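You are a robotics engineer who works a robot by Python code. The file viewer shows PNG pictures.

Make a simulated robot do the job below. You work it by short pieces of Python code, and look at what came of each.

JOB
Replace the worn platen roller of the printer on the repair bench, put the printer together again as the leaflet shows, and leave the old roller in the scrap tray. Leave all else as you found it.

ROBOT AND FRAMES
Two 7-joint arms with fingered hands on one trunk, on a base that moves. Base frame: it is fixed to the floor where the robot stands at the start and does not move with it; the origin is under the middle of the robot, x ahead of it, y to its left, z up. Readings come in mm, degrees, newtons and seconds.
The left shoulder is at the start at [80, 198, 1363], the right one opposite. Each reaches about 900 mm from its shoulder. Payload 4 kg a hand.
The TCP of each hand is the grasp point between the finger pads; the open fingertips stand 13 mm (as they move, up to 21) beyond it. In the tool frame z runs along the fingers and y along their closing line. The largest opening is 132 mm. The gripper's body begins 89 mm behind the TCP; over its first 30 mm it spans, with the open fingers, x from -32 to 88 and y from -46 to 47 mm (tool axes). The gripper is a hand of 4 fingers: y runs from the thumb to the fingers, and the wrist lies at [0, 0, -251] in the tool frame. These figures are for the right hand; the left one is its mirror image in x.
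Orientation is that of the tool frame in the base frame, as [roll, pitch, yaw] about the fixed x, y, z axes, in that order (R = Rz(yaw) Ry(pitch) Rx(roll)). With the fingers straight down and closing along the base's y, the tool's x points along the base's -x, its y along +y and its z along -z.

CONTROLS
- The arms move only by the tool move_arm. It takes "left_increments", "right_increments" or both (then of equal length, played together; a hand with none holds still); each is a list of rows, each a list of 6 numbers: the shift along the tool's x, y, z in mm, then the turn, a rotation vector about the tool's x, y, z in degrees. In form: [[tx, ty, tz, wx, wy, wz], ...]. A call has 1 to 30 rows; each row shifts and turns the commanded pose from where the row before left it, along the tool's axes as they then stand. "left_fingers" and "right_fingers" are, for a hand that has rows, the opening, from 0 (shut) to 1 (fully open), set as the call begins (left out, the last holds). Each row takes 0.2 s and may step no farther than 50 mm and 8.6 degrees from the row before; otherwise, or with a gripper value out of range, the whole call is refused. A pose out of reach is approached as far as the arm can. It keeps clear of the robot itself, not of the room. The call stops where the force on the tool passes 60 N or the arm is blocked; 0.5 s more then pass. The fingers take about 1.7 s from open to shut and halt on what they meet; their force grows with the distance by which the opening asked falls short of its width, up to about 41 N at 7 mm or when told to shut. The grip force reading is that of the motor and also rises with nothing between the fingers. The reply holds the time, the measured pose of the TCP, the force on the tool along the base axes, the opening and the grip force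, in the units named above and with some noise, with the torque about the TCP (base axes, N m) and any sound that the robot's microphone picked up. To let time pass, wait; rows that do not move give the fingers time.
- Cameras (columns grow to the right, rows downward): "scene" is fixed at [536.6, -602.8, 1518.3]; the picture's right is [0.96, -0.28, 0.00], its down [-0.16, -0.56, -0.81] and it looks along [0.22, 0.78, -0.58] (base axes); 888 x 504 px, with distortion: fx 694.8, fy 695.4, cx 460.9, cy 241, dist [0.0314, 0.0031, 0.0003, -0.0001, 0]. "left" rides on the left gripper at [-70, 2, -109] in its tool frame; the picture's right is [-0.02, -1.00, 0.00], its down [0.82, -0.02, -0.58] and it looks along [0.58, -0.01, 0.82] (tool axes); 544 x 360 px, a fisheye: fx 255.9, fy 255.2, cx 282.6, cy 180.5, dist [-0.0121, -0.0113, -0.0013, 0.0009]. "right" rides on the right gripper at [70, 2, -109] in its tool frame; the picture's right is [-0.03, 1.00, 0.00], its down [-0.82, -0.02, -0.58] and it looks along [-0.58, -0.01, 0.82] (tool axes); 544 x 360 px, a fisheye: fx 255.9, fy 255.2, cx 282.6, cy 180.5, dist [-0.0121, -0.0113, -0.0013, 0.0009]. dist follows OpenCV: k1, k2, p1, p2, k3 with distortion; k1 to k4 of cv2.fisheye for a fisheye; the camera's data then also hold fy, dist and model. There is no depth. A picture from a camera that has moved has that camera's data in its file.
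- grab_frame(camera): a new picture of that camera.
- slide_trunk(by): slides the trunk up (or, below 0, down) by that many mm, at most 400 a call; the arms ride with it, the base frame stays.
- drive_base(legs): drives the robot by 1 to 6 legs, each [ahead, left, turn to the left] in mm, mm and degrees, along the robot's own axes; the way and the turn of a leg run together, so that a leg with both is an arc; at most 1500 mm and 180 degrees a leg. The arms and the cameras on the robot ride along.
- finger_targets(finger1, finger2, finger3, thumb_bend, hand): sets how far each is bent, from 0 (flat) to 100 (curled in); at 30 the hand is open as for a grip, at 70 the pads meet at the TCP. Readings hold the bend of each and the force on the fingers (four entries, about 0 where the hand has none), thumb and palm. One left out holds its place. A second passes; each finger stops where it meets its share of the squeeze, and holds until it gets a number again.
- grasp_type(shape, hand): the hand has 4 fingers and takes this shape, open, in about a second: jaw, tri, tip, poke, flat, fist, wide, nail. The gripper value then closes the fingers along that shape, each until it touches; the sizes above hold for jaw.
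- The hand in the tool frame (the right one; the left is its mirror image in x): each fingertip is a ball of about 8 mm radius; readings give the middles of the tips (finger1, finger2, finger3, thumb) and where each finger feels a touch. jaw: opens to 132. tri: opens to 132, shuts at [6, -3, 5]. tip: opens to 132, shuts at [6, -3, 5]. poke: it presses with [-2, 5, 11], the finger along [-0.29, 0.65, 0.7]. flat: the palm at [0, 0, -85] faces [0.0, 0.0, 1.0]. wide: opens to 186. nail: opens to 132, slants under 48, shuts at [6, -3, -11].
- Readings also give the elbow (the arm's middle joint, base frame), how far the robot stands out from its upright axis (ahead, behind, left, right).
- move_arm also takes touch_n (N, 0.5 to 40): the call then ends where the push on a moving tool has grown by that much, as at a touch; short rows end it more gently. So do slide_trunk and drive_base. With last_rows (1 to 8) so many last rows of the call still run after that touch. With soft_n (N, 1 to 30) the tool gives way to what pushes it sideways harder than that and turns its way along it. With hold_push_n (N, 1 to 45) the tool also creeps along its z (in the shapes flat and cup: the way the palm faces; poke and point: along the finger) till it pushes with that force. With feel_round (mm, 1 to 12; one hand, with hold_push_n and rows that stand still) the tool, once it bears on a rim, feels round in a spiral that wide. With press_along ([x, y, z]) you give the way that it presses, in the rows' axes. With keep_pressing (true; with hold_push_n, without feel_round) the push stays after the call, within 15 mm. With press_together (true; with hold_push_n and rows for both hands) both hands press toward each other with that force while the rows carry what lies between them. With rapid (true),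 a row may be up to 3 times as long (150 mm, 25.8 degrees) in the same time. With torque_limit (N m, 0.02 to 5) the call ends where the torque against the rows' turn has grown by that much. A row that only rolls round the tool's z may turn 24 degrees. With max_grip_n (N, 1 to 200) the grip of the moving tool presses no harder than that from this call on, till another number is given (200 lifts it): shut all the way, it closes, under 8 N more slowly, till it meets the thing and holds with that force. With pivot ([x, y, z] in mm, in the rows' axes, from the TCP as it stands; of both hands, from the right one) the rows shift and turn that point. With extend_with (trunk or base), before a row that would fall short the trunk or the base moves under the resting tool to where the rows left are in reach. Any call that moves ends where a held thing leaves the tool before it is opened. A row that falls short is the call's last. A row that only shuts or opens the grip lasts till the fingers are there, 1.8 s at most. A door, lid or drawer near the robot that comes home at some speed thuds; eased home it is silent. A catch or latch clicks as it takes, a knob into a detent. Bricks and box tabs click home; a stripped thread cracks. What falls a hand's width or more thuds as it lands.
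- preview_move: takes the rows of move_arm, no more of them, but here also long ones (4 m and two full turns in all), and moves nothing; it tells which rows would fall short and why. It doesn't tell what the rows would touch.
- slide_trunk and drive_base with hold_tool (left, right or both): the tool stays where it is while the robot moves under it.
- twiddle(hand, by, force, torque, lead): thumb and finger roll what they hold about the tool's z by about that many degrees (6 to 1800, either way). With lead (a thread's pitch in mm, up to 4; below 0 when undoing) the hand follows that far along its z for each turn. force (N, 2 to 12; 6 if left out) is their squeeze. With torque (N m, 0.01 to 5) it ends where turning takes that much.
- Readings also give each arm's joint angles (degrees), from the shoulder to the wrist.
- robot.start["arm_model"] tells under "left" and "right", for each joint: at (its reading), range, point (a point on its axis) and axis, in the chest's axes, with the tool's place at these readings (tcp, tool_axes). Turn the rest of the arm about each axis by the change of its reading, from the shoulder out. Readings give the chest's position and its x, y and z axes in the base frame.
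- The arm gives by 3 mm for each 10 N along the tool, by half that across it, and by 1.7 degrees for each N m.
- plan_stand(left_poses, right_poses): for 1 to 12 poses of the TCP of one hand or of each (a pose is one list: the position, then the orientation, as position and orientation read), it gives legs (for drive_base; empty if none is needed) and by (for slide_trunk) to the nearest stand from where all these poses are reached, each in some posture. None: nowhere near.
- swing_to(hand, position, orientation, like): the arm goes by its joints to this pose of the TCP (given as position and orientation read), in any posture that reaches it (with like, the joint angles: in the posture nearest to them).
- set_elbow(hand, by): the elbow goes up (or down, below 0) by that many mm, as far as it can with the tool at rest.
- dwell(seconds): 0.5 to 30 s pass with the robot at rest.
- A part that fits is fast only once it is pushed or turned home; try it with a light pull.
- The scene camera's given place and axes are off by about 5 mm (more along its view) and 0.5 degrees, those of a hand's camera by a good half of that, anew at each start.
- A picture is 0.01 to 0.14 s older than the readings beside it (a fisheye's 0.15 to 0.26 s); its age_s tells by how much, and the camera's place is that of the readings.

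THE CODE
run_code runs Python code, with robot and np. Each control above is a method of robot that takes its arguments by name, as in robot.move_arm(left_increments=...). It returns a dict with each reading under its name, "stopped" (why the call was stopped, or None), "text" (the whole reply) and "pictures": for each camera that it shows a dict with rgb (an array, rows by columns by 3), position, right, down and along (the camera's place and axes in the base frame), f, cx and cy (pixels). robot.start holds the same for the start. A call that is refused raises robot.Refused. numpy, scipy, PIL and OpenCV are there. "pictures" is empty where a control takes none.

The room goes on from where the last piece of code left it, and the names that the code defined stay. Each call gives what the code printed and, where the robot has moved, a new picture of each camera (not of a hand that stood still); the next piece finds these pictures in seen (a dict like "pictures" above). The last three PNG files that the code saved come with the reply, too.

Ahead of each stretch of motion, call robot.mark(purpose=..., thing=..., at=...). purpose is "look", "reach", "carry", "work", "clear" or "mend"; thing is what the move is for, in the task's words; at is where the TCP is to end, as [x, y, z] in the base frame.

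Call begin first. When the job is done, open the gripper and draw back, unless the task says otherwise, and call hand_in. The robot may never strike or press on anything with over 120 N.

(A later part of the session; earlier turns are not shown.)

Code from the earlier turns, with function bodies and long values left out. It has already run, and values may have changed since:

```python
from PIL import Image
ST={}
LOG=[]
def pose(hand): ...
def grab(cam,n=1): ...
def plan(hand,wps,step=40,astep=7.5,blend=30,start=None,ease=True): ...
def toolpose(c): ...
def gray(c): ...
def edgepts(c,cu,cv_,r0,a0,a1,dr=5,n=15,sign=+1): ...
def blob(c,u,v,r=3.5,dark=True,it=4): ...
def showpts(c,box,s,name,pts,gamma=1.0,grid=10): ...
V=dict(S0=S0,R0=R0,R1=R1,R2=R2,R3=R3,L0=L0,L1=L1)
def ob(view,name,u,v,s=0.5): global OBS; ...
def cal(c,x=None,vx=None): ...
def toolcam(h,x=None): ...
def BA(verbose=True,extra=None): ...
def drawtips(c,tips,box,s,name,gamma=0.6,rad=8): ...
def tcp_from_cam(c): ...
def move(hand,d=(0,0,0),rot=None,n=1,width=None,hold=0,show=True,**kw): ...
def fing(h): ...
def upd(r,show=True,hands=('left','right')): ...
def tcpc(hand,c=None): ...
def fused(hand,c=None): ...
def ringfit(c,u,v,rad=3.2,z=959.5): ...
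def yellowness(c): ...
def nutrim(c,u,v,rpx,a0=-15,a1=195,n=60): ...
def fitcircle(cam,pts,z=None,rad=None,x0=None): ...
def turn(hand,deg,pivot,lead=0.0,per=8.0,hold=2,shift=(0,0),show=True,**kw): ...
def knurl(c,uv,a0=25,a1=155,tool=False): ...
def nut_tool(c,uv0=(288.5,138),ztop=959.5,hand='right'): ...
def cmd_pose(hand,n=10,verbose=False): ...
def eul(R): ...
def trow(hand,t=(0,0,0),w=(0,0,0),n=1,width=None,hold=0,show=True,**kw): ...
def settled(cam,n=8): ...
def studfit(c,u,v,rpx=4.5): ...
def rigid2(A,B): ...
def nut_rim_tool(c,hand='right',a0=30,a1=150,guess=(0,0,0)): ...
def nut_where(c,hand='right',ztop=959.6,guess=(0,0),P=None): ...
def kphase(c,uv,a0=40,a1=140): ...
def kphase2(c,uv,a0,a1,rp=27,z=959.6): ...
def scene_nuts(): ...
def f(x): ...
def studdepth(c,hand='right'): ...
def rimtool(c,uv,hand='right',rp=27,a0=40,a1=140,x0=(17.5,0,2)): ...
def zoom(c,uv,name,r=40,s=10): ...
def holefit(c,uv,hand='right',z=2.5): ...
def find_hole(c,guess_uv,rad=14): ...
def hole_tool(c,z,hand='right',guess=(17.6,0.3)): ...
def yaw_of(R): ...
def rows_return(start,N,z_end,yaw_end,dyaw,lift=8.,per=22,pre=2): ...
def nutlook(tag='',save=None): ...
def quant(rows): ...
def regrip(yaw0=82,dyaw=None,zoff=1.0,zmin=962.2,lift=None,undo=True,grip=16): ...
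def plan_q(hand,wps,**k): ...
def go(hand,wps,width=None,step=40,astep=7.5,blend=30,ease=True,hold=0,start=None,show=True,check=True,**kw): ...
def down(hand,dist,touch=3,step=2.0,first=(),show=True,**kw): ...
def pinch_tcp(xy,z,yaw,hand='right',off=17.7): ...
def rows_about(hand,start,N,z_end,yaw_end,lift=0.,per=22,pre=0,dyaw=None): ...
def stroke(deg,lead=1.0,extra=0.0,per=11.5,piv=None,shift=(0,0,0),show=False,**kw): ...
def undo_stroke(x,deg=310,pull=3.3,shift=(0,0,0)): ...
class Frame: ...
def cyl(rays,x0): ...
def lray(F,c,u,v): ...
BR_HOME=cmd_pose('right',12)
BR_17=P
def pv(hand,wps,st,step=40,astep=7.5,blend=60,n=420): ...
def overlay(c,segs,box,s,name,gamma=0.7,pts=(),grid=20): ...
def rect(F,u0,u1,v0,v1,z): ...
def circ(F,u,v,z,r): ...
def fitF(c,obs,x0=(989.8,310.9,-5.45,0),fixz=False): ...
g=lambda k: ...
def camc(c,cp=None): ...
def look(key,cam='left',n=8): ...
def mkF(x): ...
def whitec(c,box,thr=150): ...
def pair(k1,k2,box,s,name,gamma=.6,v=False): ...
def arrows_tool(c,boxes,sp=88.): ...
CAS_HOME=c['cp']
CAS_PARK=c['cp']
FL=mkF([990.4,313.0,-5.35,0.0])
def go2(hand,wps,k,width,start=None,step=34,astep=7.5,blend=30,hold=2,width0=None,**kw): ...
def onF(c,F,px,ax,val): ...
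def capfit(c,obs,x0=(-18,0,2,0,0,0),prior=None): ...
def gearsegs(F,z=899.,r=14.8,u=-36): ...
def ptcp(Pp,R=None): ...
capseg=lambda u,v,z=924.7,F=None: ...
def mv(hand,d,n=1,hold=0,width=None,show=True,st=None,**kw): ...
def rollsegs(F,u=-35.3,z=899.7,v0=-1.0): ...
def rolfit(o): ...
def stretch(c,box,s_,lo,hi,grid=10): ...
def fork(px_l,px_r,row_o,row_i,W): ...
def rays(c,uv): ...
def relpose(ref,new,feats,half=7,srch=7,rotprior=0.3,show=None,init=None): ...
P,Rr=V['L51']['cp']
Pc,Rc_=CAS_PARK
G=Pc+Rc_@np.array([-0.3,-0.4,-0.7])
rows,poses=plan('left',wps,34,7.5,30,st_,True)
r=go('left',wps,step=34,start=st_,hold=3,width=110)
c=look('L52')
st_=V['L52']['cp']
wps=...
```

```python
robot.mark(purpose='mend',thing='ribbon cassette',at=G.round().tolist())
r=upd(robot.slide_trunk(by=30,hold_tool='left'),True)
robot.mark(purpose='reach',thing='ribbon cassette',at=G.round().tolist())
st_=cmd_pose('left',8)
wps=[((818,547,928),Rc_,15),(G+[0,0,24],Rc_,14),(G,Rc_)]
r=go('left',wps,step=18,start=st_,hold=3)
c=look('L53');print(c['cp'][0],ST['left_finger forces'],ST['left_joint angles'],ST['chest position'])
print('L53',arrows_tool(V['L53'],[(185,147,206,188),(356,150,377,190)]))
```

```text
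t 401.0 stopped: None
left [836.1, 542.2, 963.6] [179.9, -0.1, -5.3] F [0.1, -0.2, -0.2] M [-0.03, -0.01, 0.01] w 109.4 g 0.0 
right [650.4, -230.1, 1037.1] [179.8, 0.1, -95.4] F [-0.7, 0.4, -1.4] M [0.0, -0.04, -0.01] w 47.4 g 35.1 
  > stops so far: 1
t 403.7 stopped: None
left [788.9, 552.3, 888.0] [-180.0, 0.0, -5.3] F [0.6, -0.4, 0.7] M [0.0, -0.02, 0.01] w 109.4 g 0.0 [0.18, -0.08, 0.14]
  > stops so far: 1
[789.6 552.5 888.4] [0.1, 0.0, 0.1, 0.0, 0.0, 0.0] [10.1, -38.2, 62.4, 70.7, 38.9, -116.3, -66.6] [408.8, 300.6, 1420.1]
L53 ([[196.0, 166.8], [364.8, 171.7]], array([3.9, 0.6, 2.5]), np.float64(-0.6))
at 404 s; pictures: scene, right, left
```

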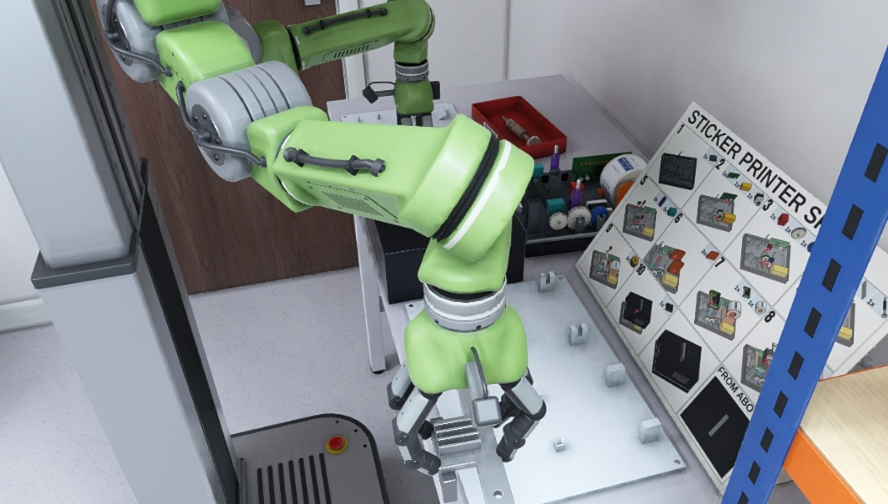

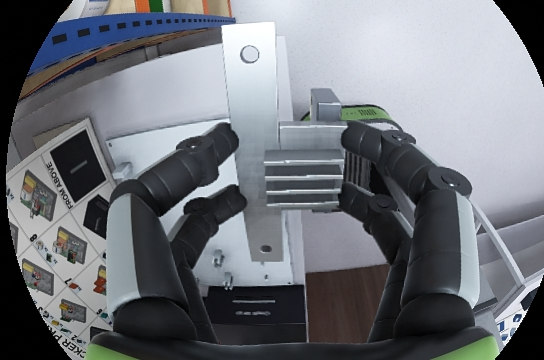

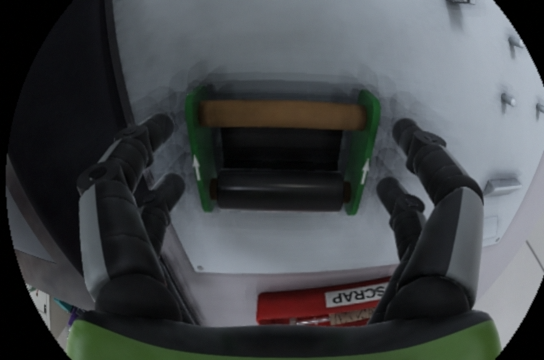

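```python
r=upd(robot.move_arm(left_increments=[[1.0,0.4,-1.0,0,0,0.3],[0]*6,[0]*6]),False)
c=look('L54');a=arrows_tool(V['L54'],[(185,147,206,188),(356,150,377,190)]);print('L54',a)
if 3.0<=a[1][2]<=4.4:
    r=upd(robot.move_arm(left_increments=[[0]*6]*7,left_fingers=0.0,max_grip_n=16),True,('left',))
    c=look('L55');print(c['cp'][0],ST['left_fingertips'],ST['left_finger forces'],ST.get('left_touch'))
    print('L55',arrows_tool(V['L55'],[(187,149,204,184),(358,152,375,187)]))
    pair('L10','L55',(160,60,410,240),3,'l.png',.6)
```

```text
L54 ([[197.9, 164.4], [366.7, 166.5]], array([ 2.3, -0.3,  3.6]), np.float64(0.6))
t 407.9 stopped: None
left [789.0, 551.8, 890.3] [-179.9, 0.0, -5.9] F [0.1, 0.4, 0.0] M [0.05, 0.03, -0.01] w 84.5 g 15.7 [0.11, -0.06, -0.14]
  > stops so far: 1
[790.5 552.  889.3] [[-18.2, 49.0, 5.4], [17.6, 49.3, 5.3], [17.8, -52.7, 4.8], [-18.6, -53.4, 5.3]] [14.7, 14.7, 14.8, 0.0, 14.6, 0.1] [[-18.1, 44.1, 4.8], [18.2, 43.8, 5.7], [17.9, -48.0, 4.7], [-18.3, -48.5, 3.2]]
L55 ([[200.4, 164.1], [369.3, 168.3]], array([ 2.4, -1.9,  3.2]), np.float64(-0.2))
at 408 s; pictures: scene, left, l.png
```

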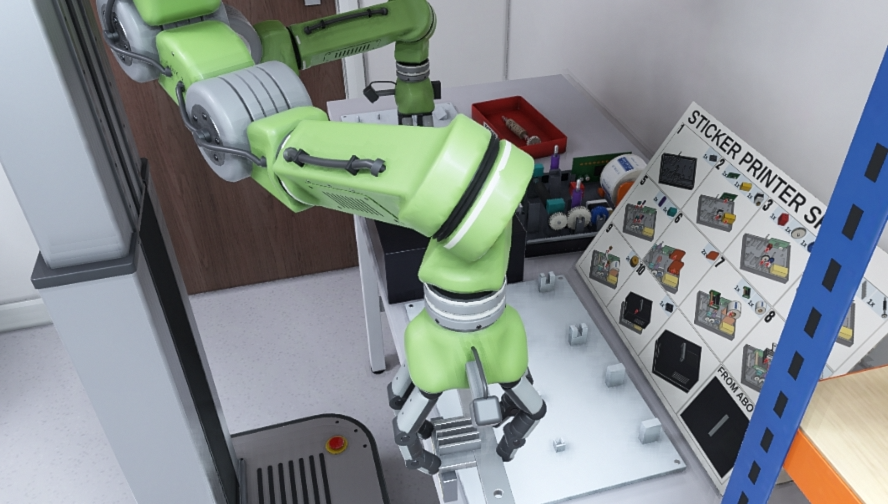

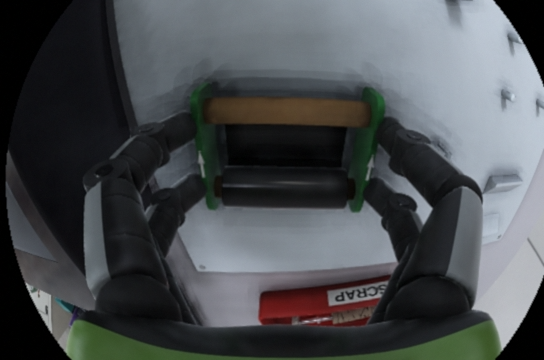

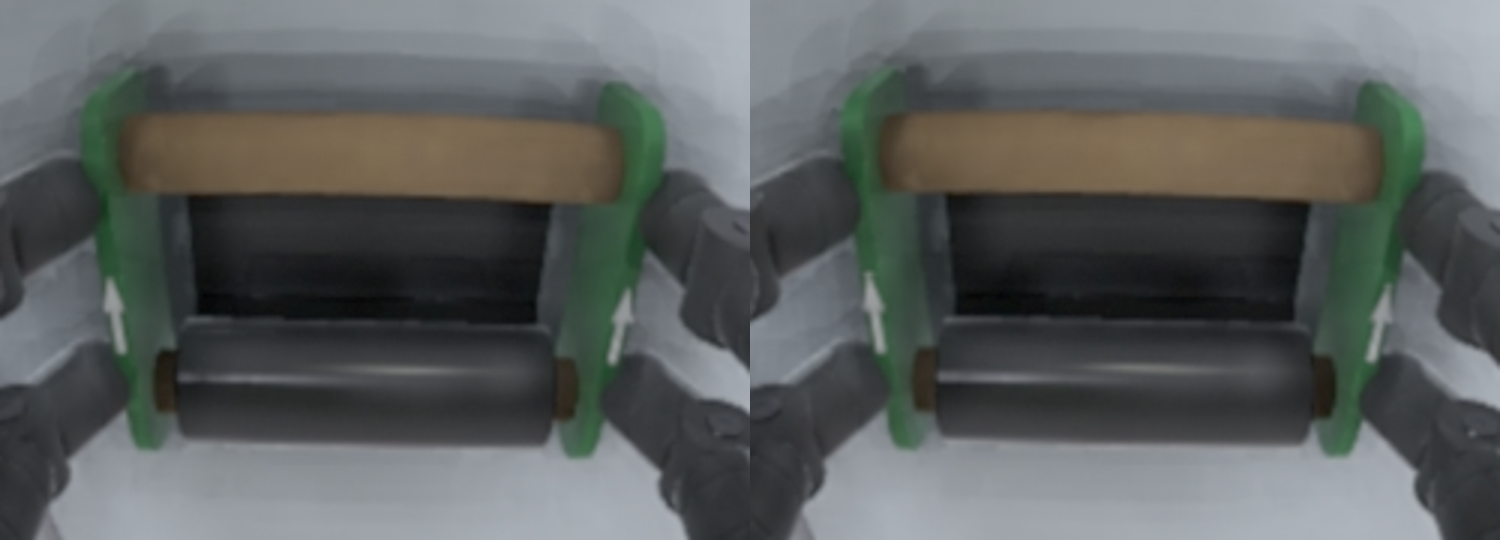

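```python
Ph,Rh=CAS_HOME;Tg=Ph+Rh@np.array([0.25,1.6,0.2]);st_=V['L55']['cp']
robot.mark(purpose='carry',thing='ribbon cassette',at=Tg.round().tolist())
wps=[(st_[0]+[2,0,30],st_[1],14),((900,535,985),Rh,50),((938,380,1004),Rh,40),(Tg+[0,0,62],Rh,25),(Tg+[0,0,26],Rh)]
rows,poses=plan('left',wps,32,7.5,30,st_,True);print([p[0].round().tolist() for p in poses])
r=go('left',wps,step=32,start=st_,hold=3)
c=look('L56');print(c['cp'][0],ST['left_finger forces'])
a=arrows_tool(V['L56'],[(187,149,207,184),(358,152,378,187)]);print(a)
FT_C=[(224,51,908),(345,53,908),(157,42,878),(409,52,878),(211,73,918.5),(354,75,918.5),(241,224,868),(317,224,868),(206,222,893),(226,270,893),(256,240,930),(302,240,930),(124,98,857),(440,66,857)]
Pp,Rp=relpose(V['L9'],V['L56'],FT_C,half=6,show=True)
print('cassette now',FL.l(Pp+Rp@a[1]),'ref',FL.l(V['L9']['cp'][0]+V['L9']['cp'][1]@np.array([2.6,-0.3,3.4])),yaw_of(Rp),yaw_of(V['L9']['cp'][1]))
pair('L9','L56',(150,30,420,250),3,'l.png',.55)
```

```text
[[791.0, 552.0, 902.0], [800.0, 551.0, 923.0], [826.0, 547.0, 940.0], [852.0, 543.0, 955.0], [877.0, 536.0, 971.0], [898.0, 518.0, 983.0], [911.0, 491.0, 990.0], [918.0, 462.0, 994.0], [925.0, 432.0, 998.0], [932.0, 403.0, 1001.0], [939.0, 373.0, 1003.0], [946.0, 343.0, 1003.0], [952.0, 318.0, 992.0], [953.0, 315.0, 974.0], [953.0, 315.0, 966.0]]
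t 412.0 stopped: None
left [952.7, 314.4, 964.5] [-179.9, 0.0, -5.3] F [0.9, -0.7, -0.7] M [0.0, 0.03, 0.03] w 84.4 g 15.7 [0.1, -0.17, -0.79]
  > stops so far: 1
[952.9 314.7 966.1] [14.6, 14.6, 14.8, 0.0, 14.4, 0.0]
([[201.1, 163.9], [369.4, 167.2]], array([ 2.4, -2. ,  3.8]), np.float64(0.1))
corr [-1.2  0.4 -1.2  0.1 -0.1  0. ] 
score [1.  1.  0.9 1.  0.9 1.  1.  0.9 0.  1.  0.  1.  1.  0.9] 
res [[-0.0, -0.0], [-0.2, 0.1], [0.0, -0.2], [0.0, -0.3], [0.4, -0.1], [-0.3, 0.1], [0.0, -0.1], [0.1, -0.2], [0.0, 0.0], [-0.2, -0.0], [-0.0, 0.0], [0.1, 0.4], [-0.1, 0.3], [0.2, 0.1]]
cassette now [-36.3   0.4 961.1] ref [-35.4  -0.1 962.8] -5.272454678091695 -5.332564152427957
at 412 s; pictures: scene, left, l.png
```

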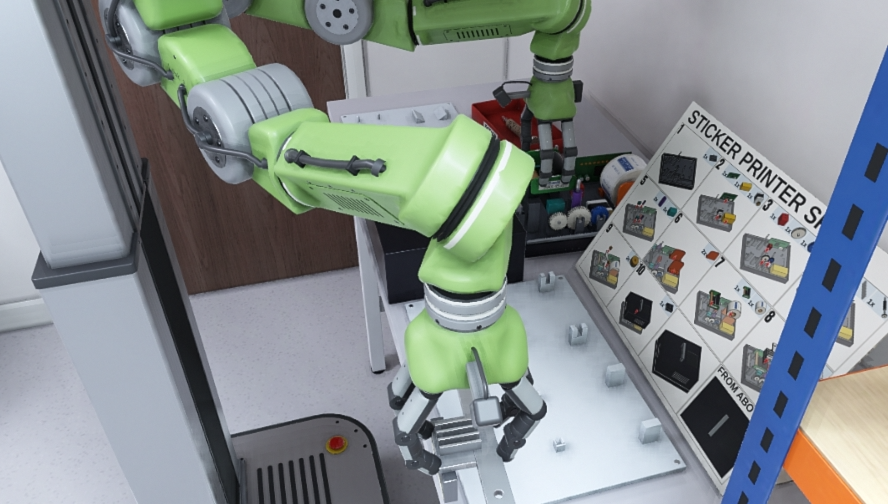

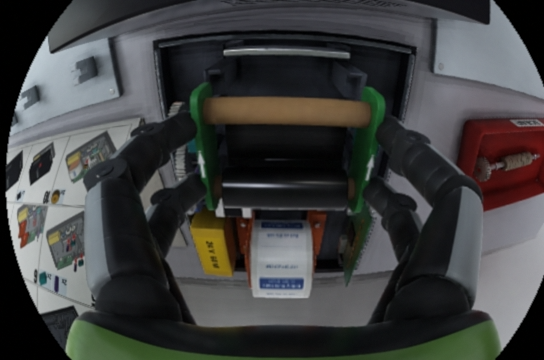

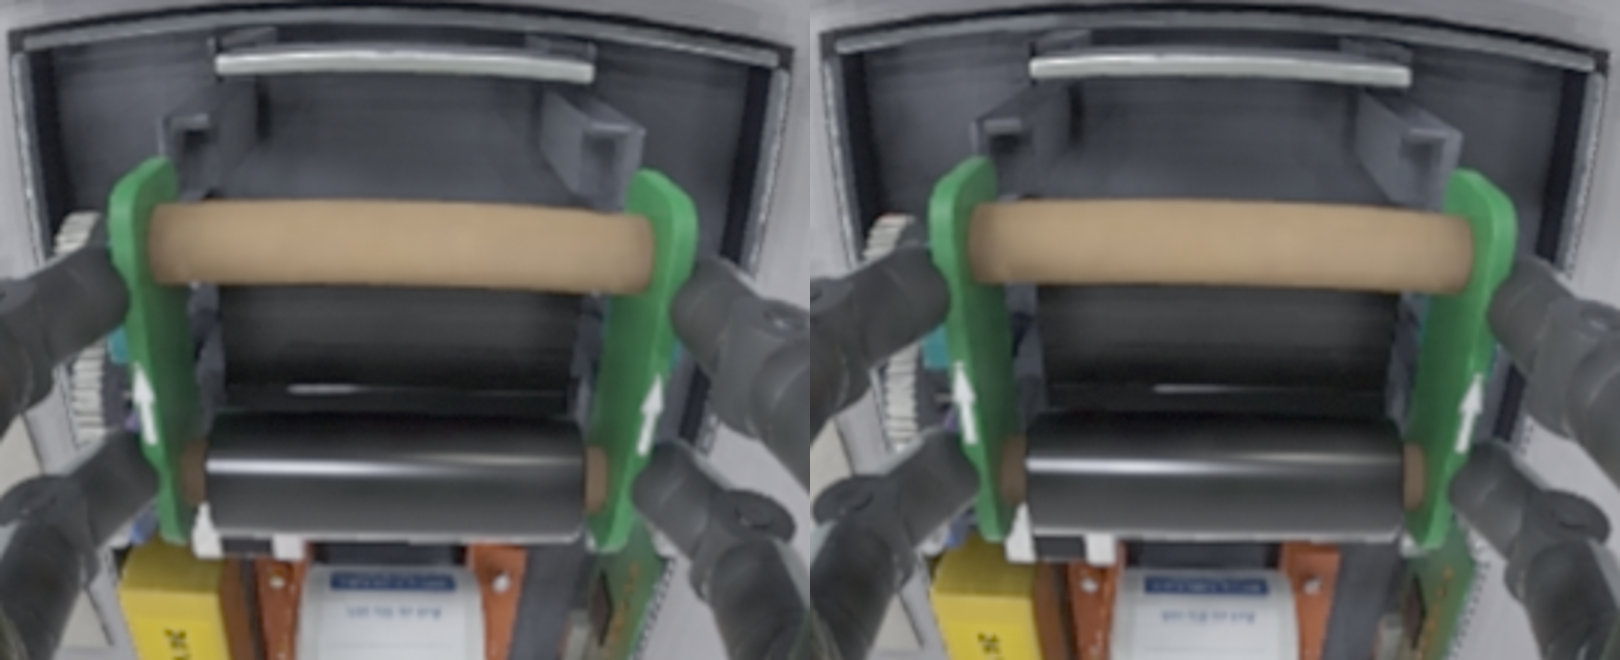

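```python
P8,R8=relpose(V['L9'],V['L8'],FT_C,half=6,show=True)
seat=FL.l(P8+R8@np.array([2.7,-0.3,3.4]));print('seat',seat,yaw_of(R8))
now=FL.l(Pp+Rp@a[1]);print('delta',seat-now)
Image.fromarray(np.hstack([stretch(V['L8'],(180,65,220,110),14,5,150),stretch(V['L8'],(350,65,390,110),14,5,150)])).save('l.png')
```

```text
corr [-0.4  0.4 -0.4 -0.   0.3  0. ] 
score [1.  1.  1.  0.9 0.  0.  0.4 0.9 0.  1.  0.  0.  1.  0.8] 
res [[-0.1, -0.1], [-0.0, 0.2], [0.1, -0.2], [0.1, -0.3], [-0.0, 0.0], [0.0, 0.0], [0.0, -0.0], [0.2, 0.1], [-0.0, -0.0], [0.0, -0.5], [-0.0, 0.0], [-0.0, 0.0], [-0.1, 0.4], [-0.2, 0.3]]
seat [-35.7   0.3 936.5] -5.303315668568573
delta [  0.6  -0.1 -24.6]
at 412 s; pictures: l.png
```

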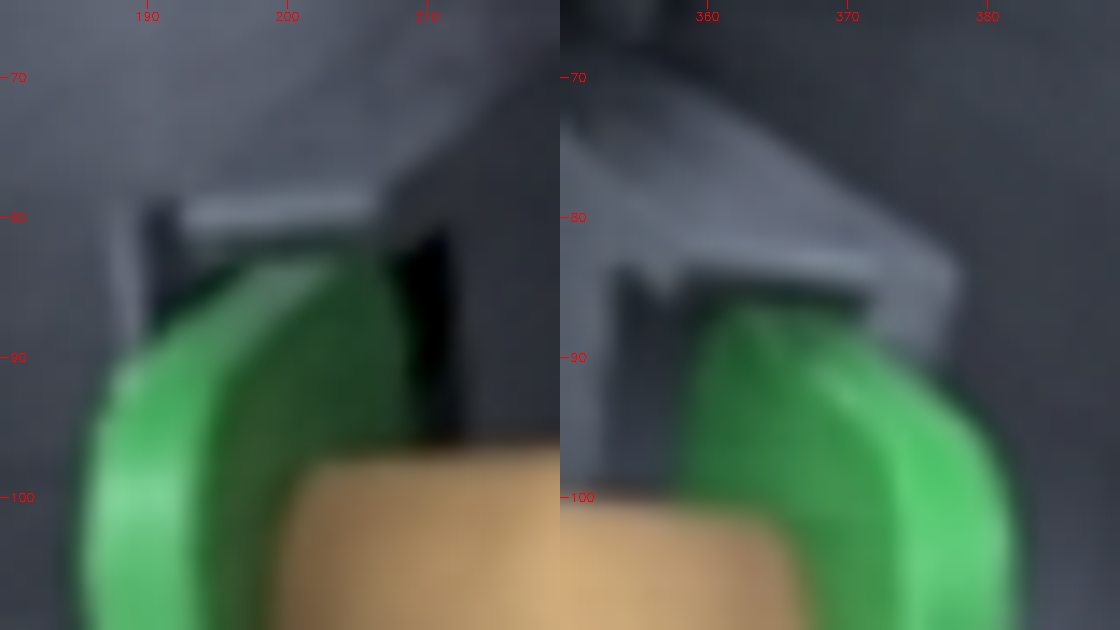

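```python
P,Rr=V['L56']['cp']
rows=quant([np.r_[Rr.T@np.array(d),0,0,0] for d in [(0.2,0,-4),(0.2,0,-4.5),(0,0,-4),(0,0,-3),(0,0,-3),(0,0,-2.5),(0,0,-2),(0,0,-1.2),(0,0,-0.8)]])
r=upd(robot.move_arm(left_increments=rows+[[0]*6]*2,touch_n=5),True,('left',))
print(ST['left_fingertips'],ST['left_finger forces'],ST.get('left_touch'))
c=look('L57');a=arrows_tool(V['L57'],[(187,149,207,184),(358,152,378,187)]);print(a)
Pp,Rp=relpose(V['L9'],V['L57'],FT_C,half=6);print('now',FL.l(Pp+Rp@a[1]),'seat',seat)
pair('L8','L57',(150,30,420,250),3,'l.png',.55)
```

```text
t 414.7 stopped: None
left [953.2, 313.7, 941.5] [-179.9, 0.0, -5.3] F [0.1, -1.7, -0.6] M [0.01, -0.01, 0.04] w 84.4 g 15.9 [-0.84, -1.43, -0.62]
  > stops so far: 1
[[-18.2, 49.0, 5.4], [17.6, 49.3, 5.3], [17.8, -52.7, 4.8], [-18.6, -53.4, 5.3]] [15.5, 15.4, 15.1, 0.0, 14.4, 0.0] [[-17.7, 44.4, 5.3], [17.8, 44.6, 4.5], [17.8, -47.9, 5.0], [-18.7, -48.4, 4.1]]
([[200.9, 164.0], [369.2, 167.3]], array([ 2.5, -1.9,  3.8]), np.float64(0.1))
now [-34.5   0.6 937.7] seat [-35.7   0.3 936.5]
at 415 s; pictures: scene, left, l.png
```

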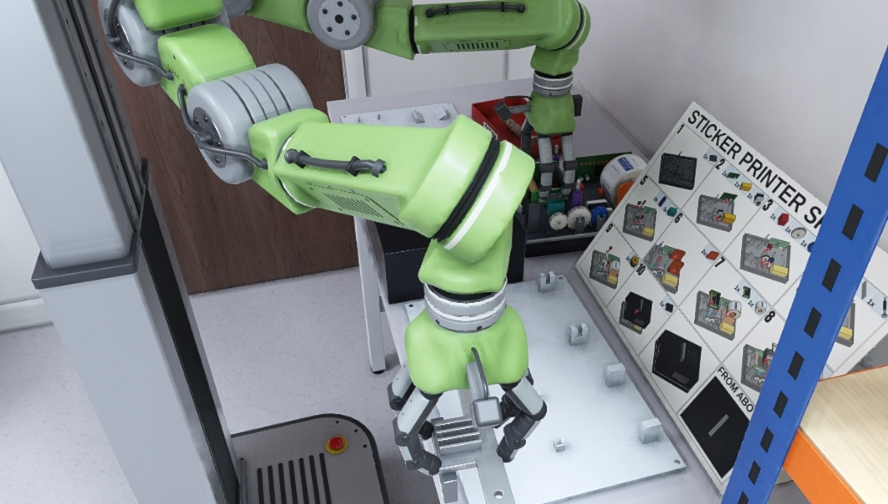

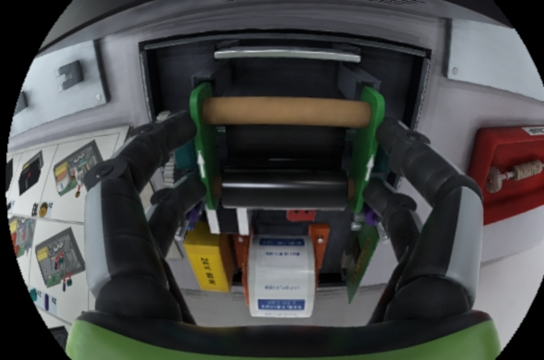

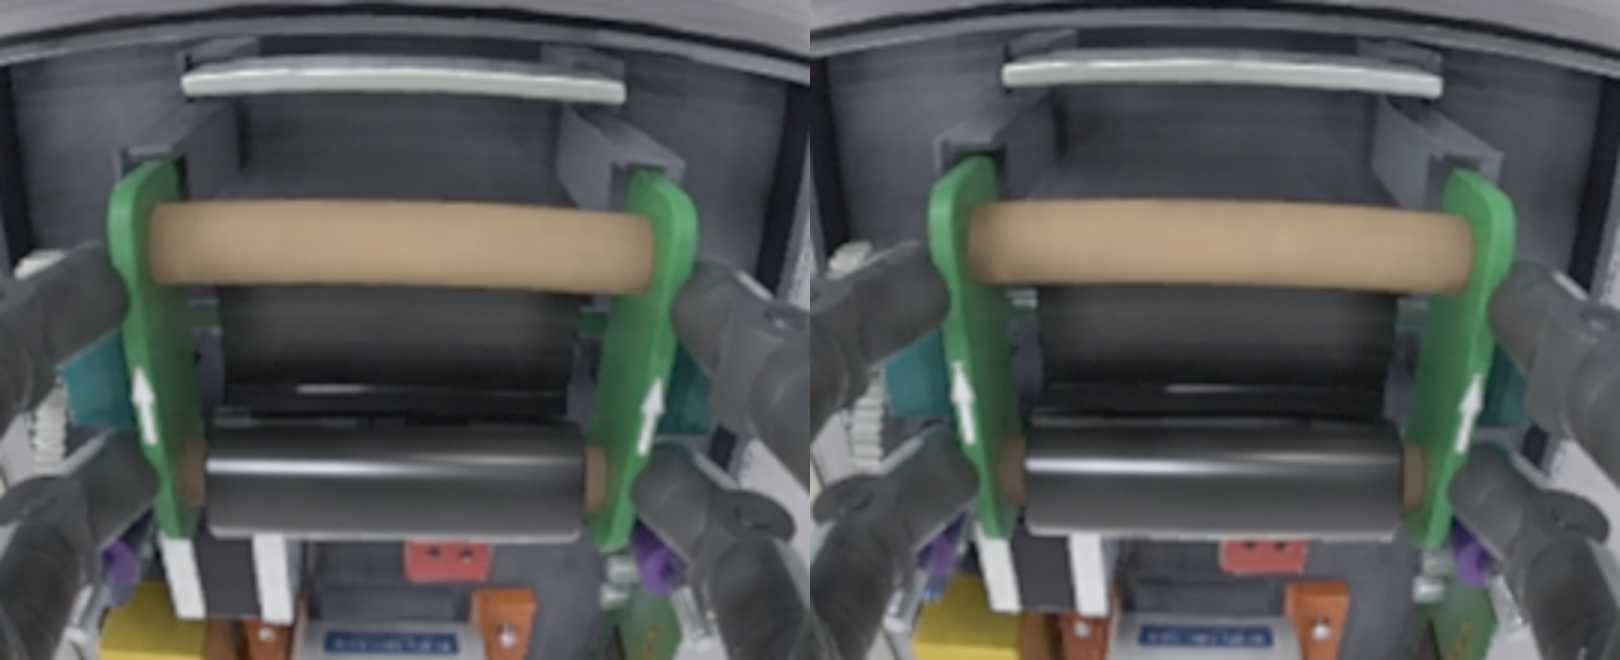

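```python
r=mv('left',[-0.6,-0.3,-1.6],2,hold=2,st=V['L57']['cp'])
print(ST['left_finger forces'],ST.get('left_touch'))
robot.mark(purpose='clear',thing='ribbon cassette',at=[900,600,1050])
r=upd(robot.move_arm(left_increments=[[0]*6]*3,left_fingers=106/132),True,('left',))
c=look('L58');a=arrows_tool(V['L58'],[(187,149,207,184),(358,152,378,187)]);print(a,ST['left_finger forces'])
Pp,Rp=relpose(V['L9'],V['L58'],FT_C,half=6);print('now',FL.l(Pp+Rp@a[1]),'seat',seat)
pair('L7','L58',(150,30,420,250),3,'l.png',.55)
```

```text
t 416.0 stopped: None
left [952.2, 314.6, 940.4] [-179.9, 0.0, -5.3] F [0.2, -2.1, 0.3] M [-0.04, 0.0, 0.0] w 84.4 g 16.3 [0.19, -1.57, -0.09]
  > stops so far: 1
[15.4, 15.6, 15.0, 0.0, 14.3, 0.0] [[-18.4, 44.1, 5.3], [17.9, 44.7, 4.9], [18.3, -48.2, 4.9], [-19.4, -48.2, 3.6]]
t 418.1 stopped: None
left [953.7, 313.7, 939.7] [-179.9, -0.1, -5.3] F [0.7, 0.4, 1.2] M [0.02, 0.01, -0.01] w 105.5 g 0.1 [-0.09, -0.27, 0.35]
  > stops so far: 1
([[200.1, 165.0], [369.2, 167.5]], array([ 2.4, -1.6,  3.1]), np.float64(0.4)) [0.0, 0.1, 0.0, 0.0, 0.0, 0.1]
now [-34.8   0.3 936.5] seat [-35.7   0.3 936.5]
at 418 s; pictures: scene, left, l.png
```

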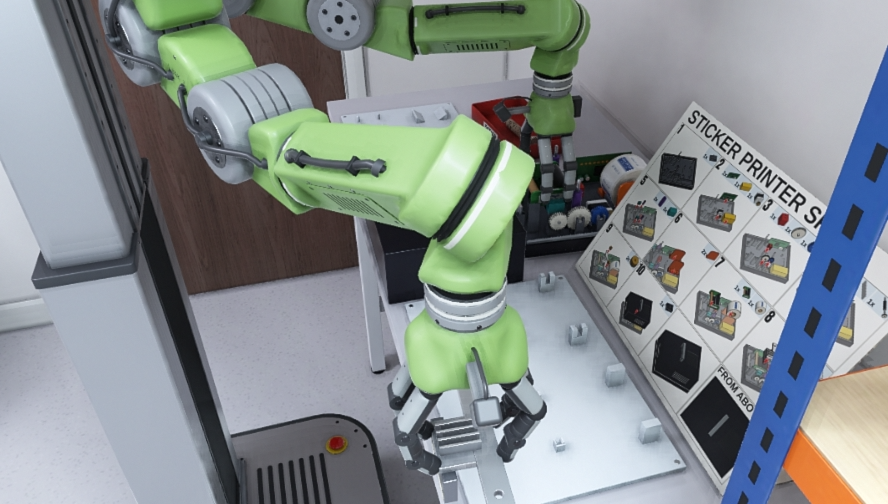

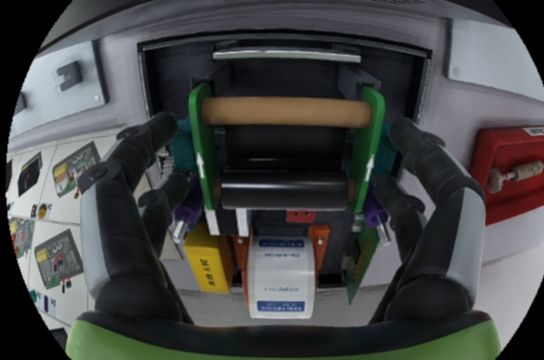

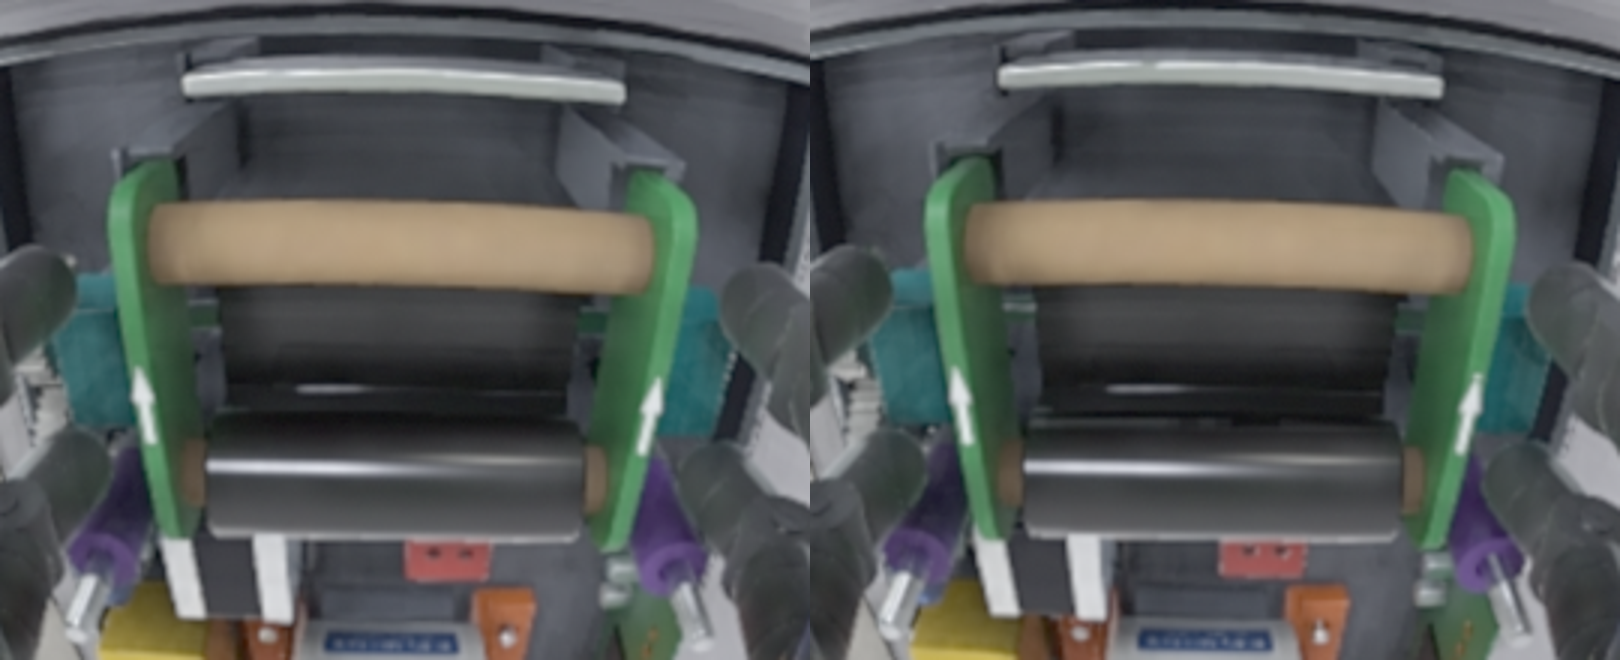

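```python
def go_both(wl,wr,stl=None,str_=None,stepl=34,stepr=40,delay=0,hold=2,blend=50,**kw):
    stl=stl or cmd_pose('left',8);str_=str_ or cmd_pose('right',8)
    a=quant(plan('left',wl,stepl,7.5,blend,stl,True)[0]);b=[[0]*6]*delay+quant(plan('right',wr,stepr,7.5,blend,str_,True)[0])
    n=max(len(a),len(b));a+=[[0]*6]*(n-len(a));b+=[[0]*6]*(n-len(b))
    t=robot.preview_move(left_increments=a,right_increments=b)['text']
    if 'every row is in reach' not in t or 'fall short' in t: raise RuntimeError(t)
    assert n+hold<=30,n
    return upd(robot.move_arm(left_increments=a+[[0]*6]*hold,right_increments=b+[[0]*6]*hold,**kw),True)
print(BR_HOME,BR_17,V['R27'].keys())
sr=cmd_pose('right',8);print(sr[0],yaw_of(sr[1]))
RB=BR_HOME[1];PB=BR_HOME[0]
stl=V['L58']['cp']
wl=[(stl[0]+[0,0,62],stl[1],30),((915,660,1040),stl[1])]
wr=[((745,-150,1003),RB,70),((870,40,1003),RB,70),((888,262,1040),RB,55),(PB+[0,0,82],RB,30),(PB+[0,0,30],RB)]
rows,poses=plan('right',wr,40,7.5,50,sr,True);print([p[0].round().tolist() for p in poses])
```

```text
(array([973.3, 312.9, 950.1]), array([[-0.1, -1. ,  0. ],
       [-1. ,  0.1,  0. ],
       [-0. , -0. , -1. ]])) (array([973.3, 312.9, 967.1]), array([[-0.1, -1. ,  0. ],
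       [-1. ,  0.1,  0. ],
       [-0. , -0. , -1. ]])) dict_keys(['position', 'right', 'down', 'along', 'f', 'cx', 'cy', 'fy', 'dist', 'model', 'age_s', 'rgb', 'f32', 'cam', 'pstd', 'st'])
[ 650.2 -230.3 1040.4] -95.27595306029727
[[662.0, -221.0, 1036.0], [685.0, -201.0, 1027.0], [713.0, -176.0, 1016.0], [740.0, -148.0, 1008.0], [765.0, -118.0, 1004.0], [787.0, -86.0, 1003.0], [809.0, -53.0, 1003.0], [831.0, -20.0, 1003.0], [850.0, 14.0, 1004.0], [864.0, 51.0, 1007.0], [873.0, 89.0, 1011.0], [877.0, 128.0, 1018.0], [880.0, 166.0, 1024.0], [883.0, 205.0, 1031.0], [892.0, 243.0, 1036.0], [914.0, 275.0, 1037.0], [947.0, 297.0, 1035.0], [972.0, 312.0, 1014.0], [973.0, 313.0, 990.0], [973.0, 313.0, 980.0]]
at 418 s; pictures: scene
```

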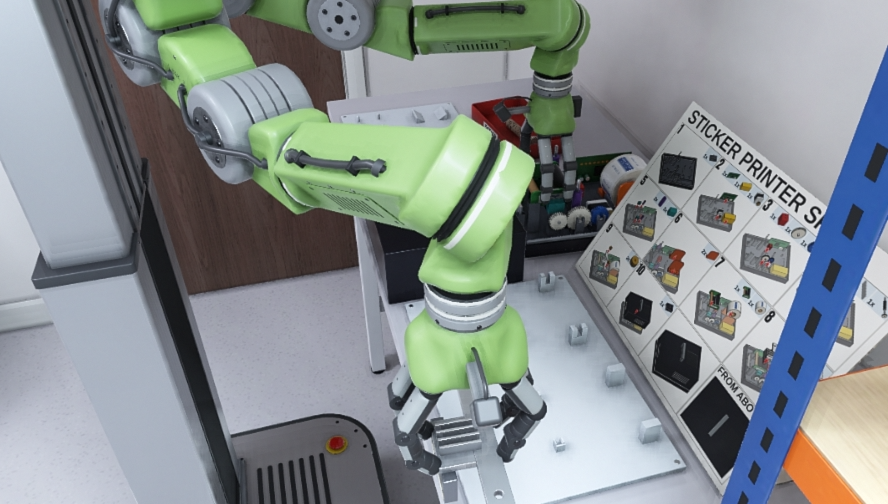

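```python
robot.mark(purpose='carry',thing='print-head bridge',at=PB.round().tolist())
wr=[((745,-150,1003),RB,70),((870,40,1003),RB,70),((888,262,1040),RB,55),(PB+[0,0,82],RB,30),(PB+[0,0,21],RB)]
r=go_both(wl,wr,stl,sr,hold=3)
c=look('R30','right');V['S35']=grab('scene',12);print(c['cp'][0],yaw_of(c['cp'][1]),ST['right_finger forces'],ST['chest position'])
pair('R27','R30',(190,0,380,290),4,'r.png',.7)
```

```text
t 424.1 stopped: None
left [914.4, 659.1, 1041.5] [180.0, -0.1, -5.3] F [0.1, -0.1, -0.8] M [0.01, 0.0, 0.0] w 105.5 g 0.0 [-0.21, 0.04, -0.08]
right [974.6, 315.4, 968.3] [-179.9, -0.2, -95.3] F [-0.4, 1.3, 1.8] M [-0.05, -0.1, -0.02] w 47.3 g 35.4 [-0.28, 0.77, 1.59]
  > stops so far: 1
[973.8 312.6 971.4] -95.51412693774745 [32.4, 33.3, 33.5, 0.0, 31.9, 0.1] [409.8, 304.0, 1417.6]
at 424 s; pictures: scene, right, left, r.png
```

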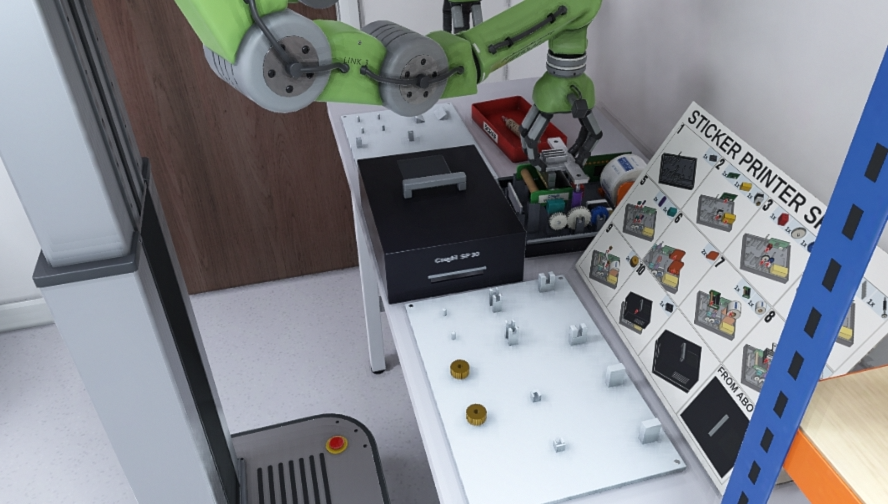

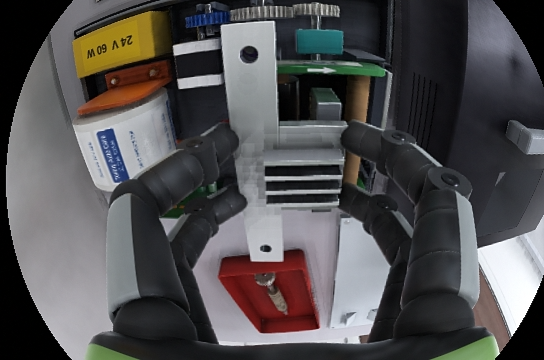

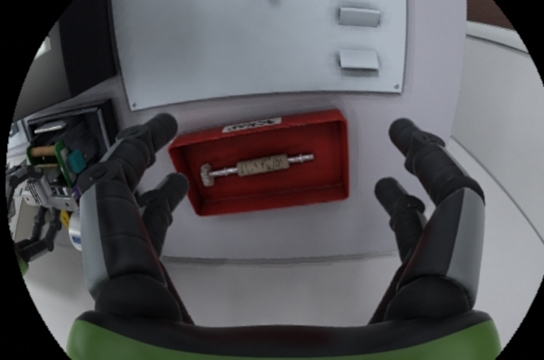

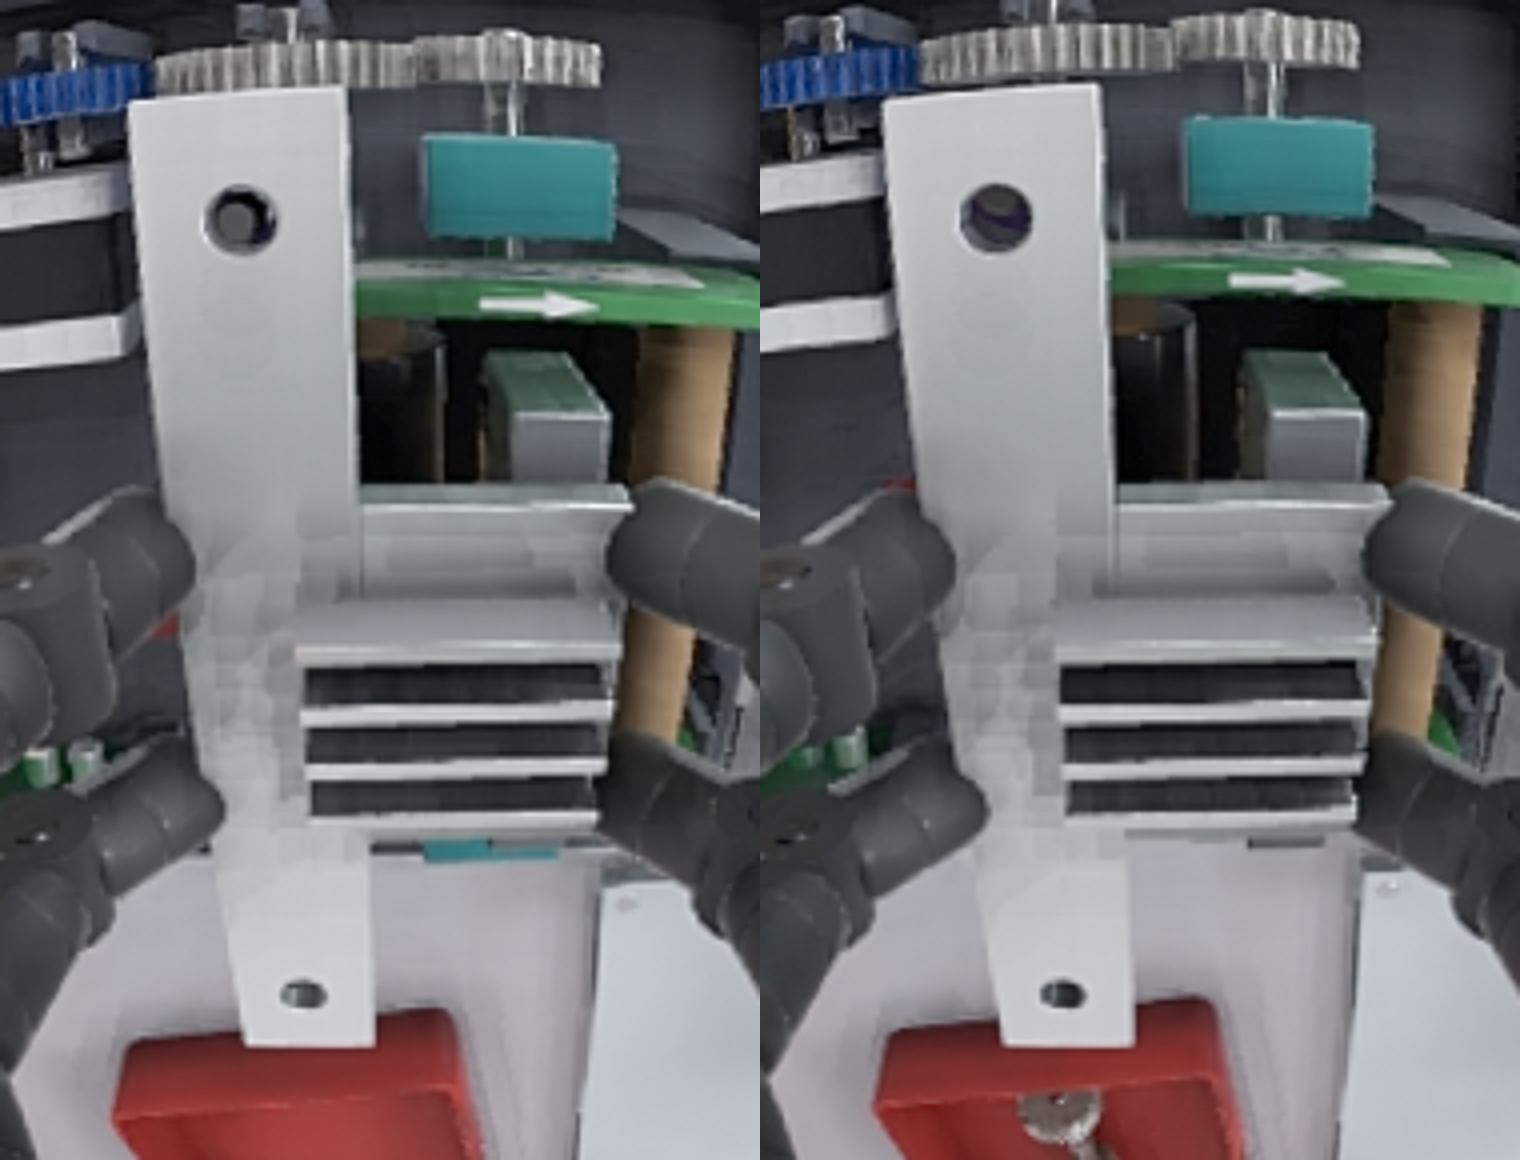

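```python
V['R27']['cp']=BR_17
FT_B=[(297,36,924.7),(342,38,924.7),(297,58,924.7),(341,59,924.7),(222,44,892),(222,86,892),(176,50,892),(166,15,893),(80,70,893),(150,72,868),(385,10,878),(334,262,886),(221,262,886),(346,226,857),(510,135,970)]
Pp,Rp=relpose(V['R27'],V['R30'],FT_B,half=6,show=True);print(Pp,yaw_of(Rp),'delta to ref',BR_17[0]-Pp,yaw_of(BR_17[1])-yaw_of(Rp))
Image.fromarray(np.vstack([np.hstack([stretch(V[k],(235,40,265,70),16,5,220) for k in('R27','R30')]),np.hstack([stretch(V[k],(250,235,280,262),16,5,220) for k in('R27','R30')])])).save('r.png')
```

```text
corr [-0.3  3.3 -1.6 -0.3 -0.2  0.1] 
score [0.9 1.  0.9 0.9 0.9 0.9 1.  0.9 1.  0.9 0.  1.  1.  0.9 1. ] 
res [[-0.1, -0.4], [-0.1, 0.3], [-0.2, 0.0], [0.0, -0.0], [2.1, -1.6], [2.0, -0.1], [-0.3, 0.5], [0.1, -0.2], [-0.1, 0.5], [-0.3, 0.3], [-0.0, 0.0], [-0.1, -2.3], [-0.4, -0.2], [0.3, 0.9], [-0.0, 0.0]]
[973.4 315.8 969.8] -95.38783167903208 delta to ref [-0.1 -2.9 -2.7] -0.020567464407079683
at 424 s; pictures: r.png
```

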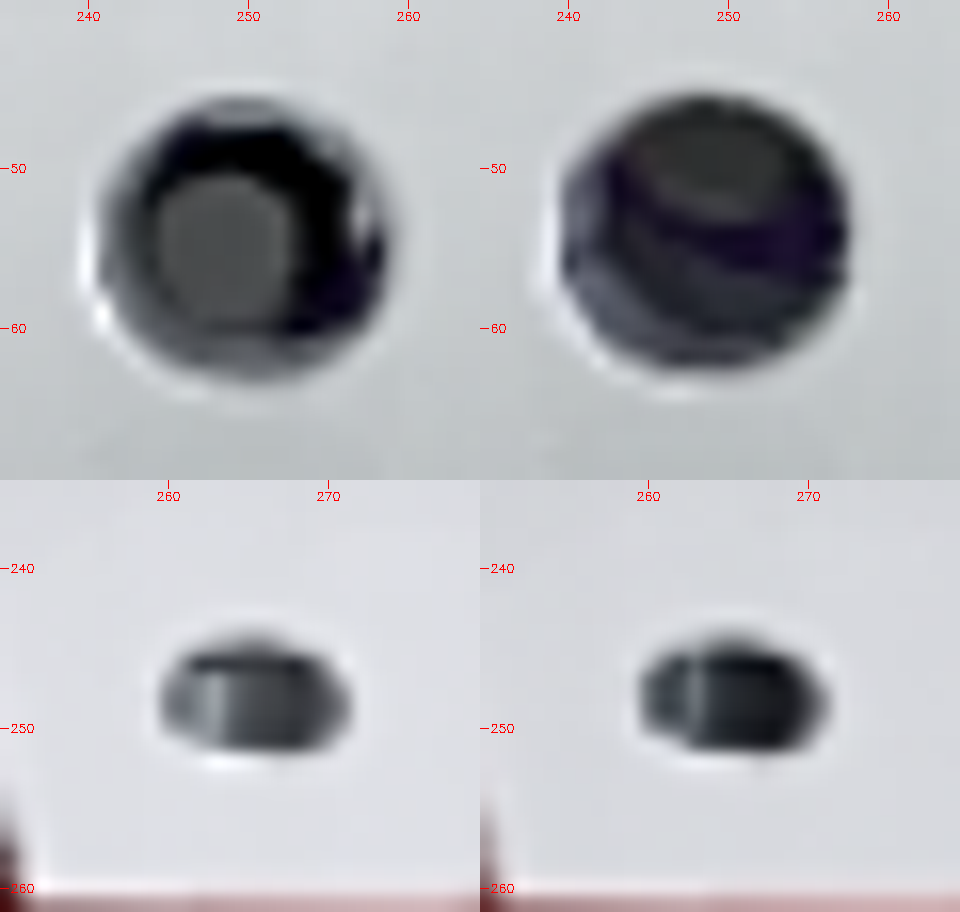

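```python
r=mv('right',[-0.2,-2.5,1.2],2,hold=2,st=V['R30']['cp'])
c=look('R31','right')
Pp,Rp=relpose(V['R27'],V['R31'],FT_B,half=6,show=False);print(Pp,yaw_of(Rp),'delta to ref',BR_17[0]-Pp,yaw_of(BR_17[1])-yaw_of(Rp))
Image.fromarray(np.hstack([stretch(V[k],(235,40,265,70),16,5,220) for k in('R27','R31')])).save('r.png')
```

```text
t 426.2 stopped: None
right [972.4, 312.0, 972.7] [180.0, -0.1, -95.3] F [-0.7, -0.1, -2.7] M [0.0, 0.01, -0.05] w 47.3 g 35.1 [-0.04, -0.1, -1.58]
  > stops so far: 1
[972.9 311.5 973.3] -95.44849048673896 delta to ref [ 0.4  1.4 -6.2] 0.04009134329980668
at 426 s; pictures: scene, right, r.png
```

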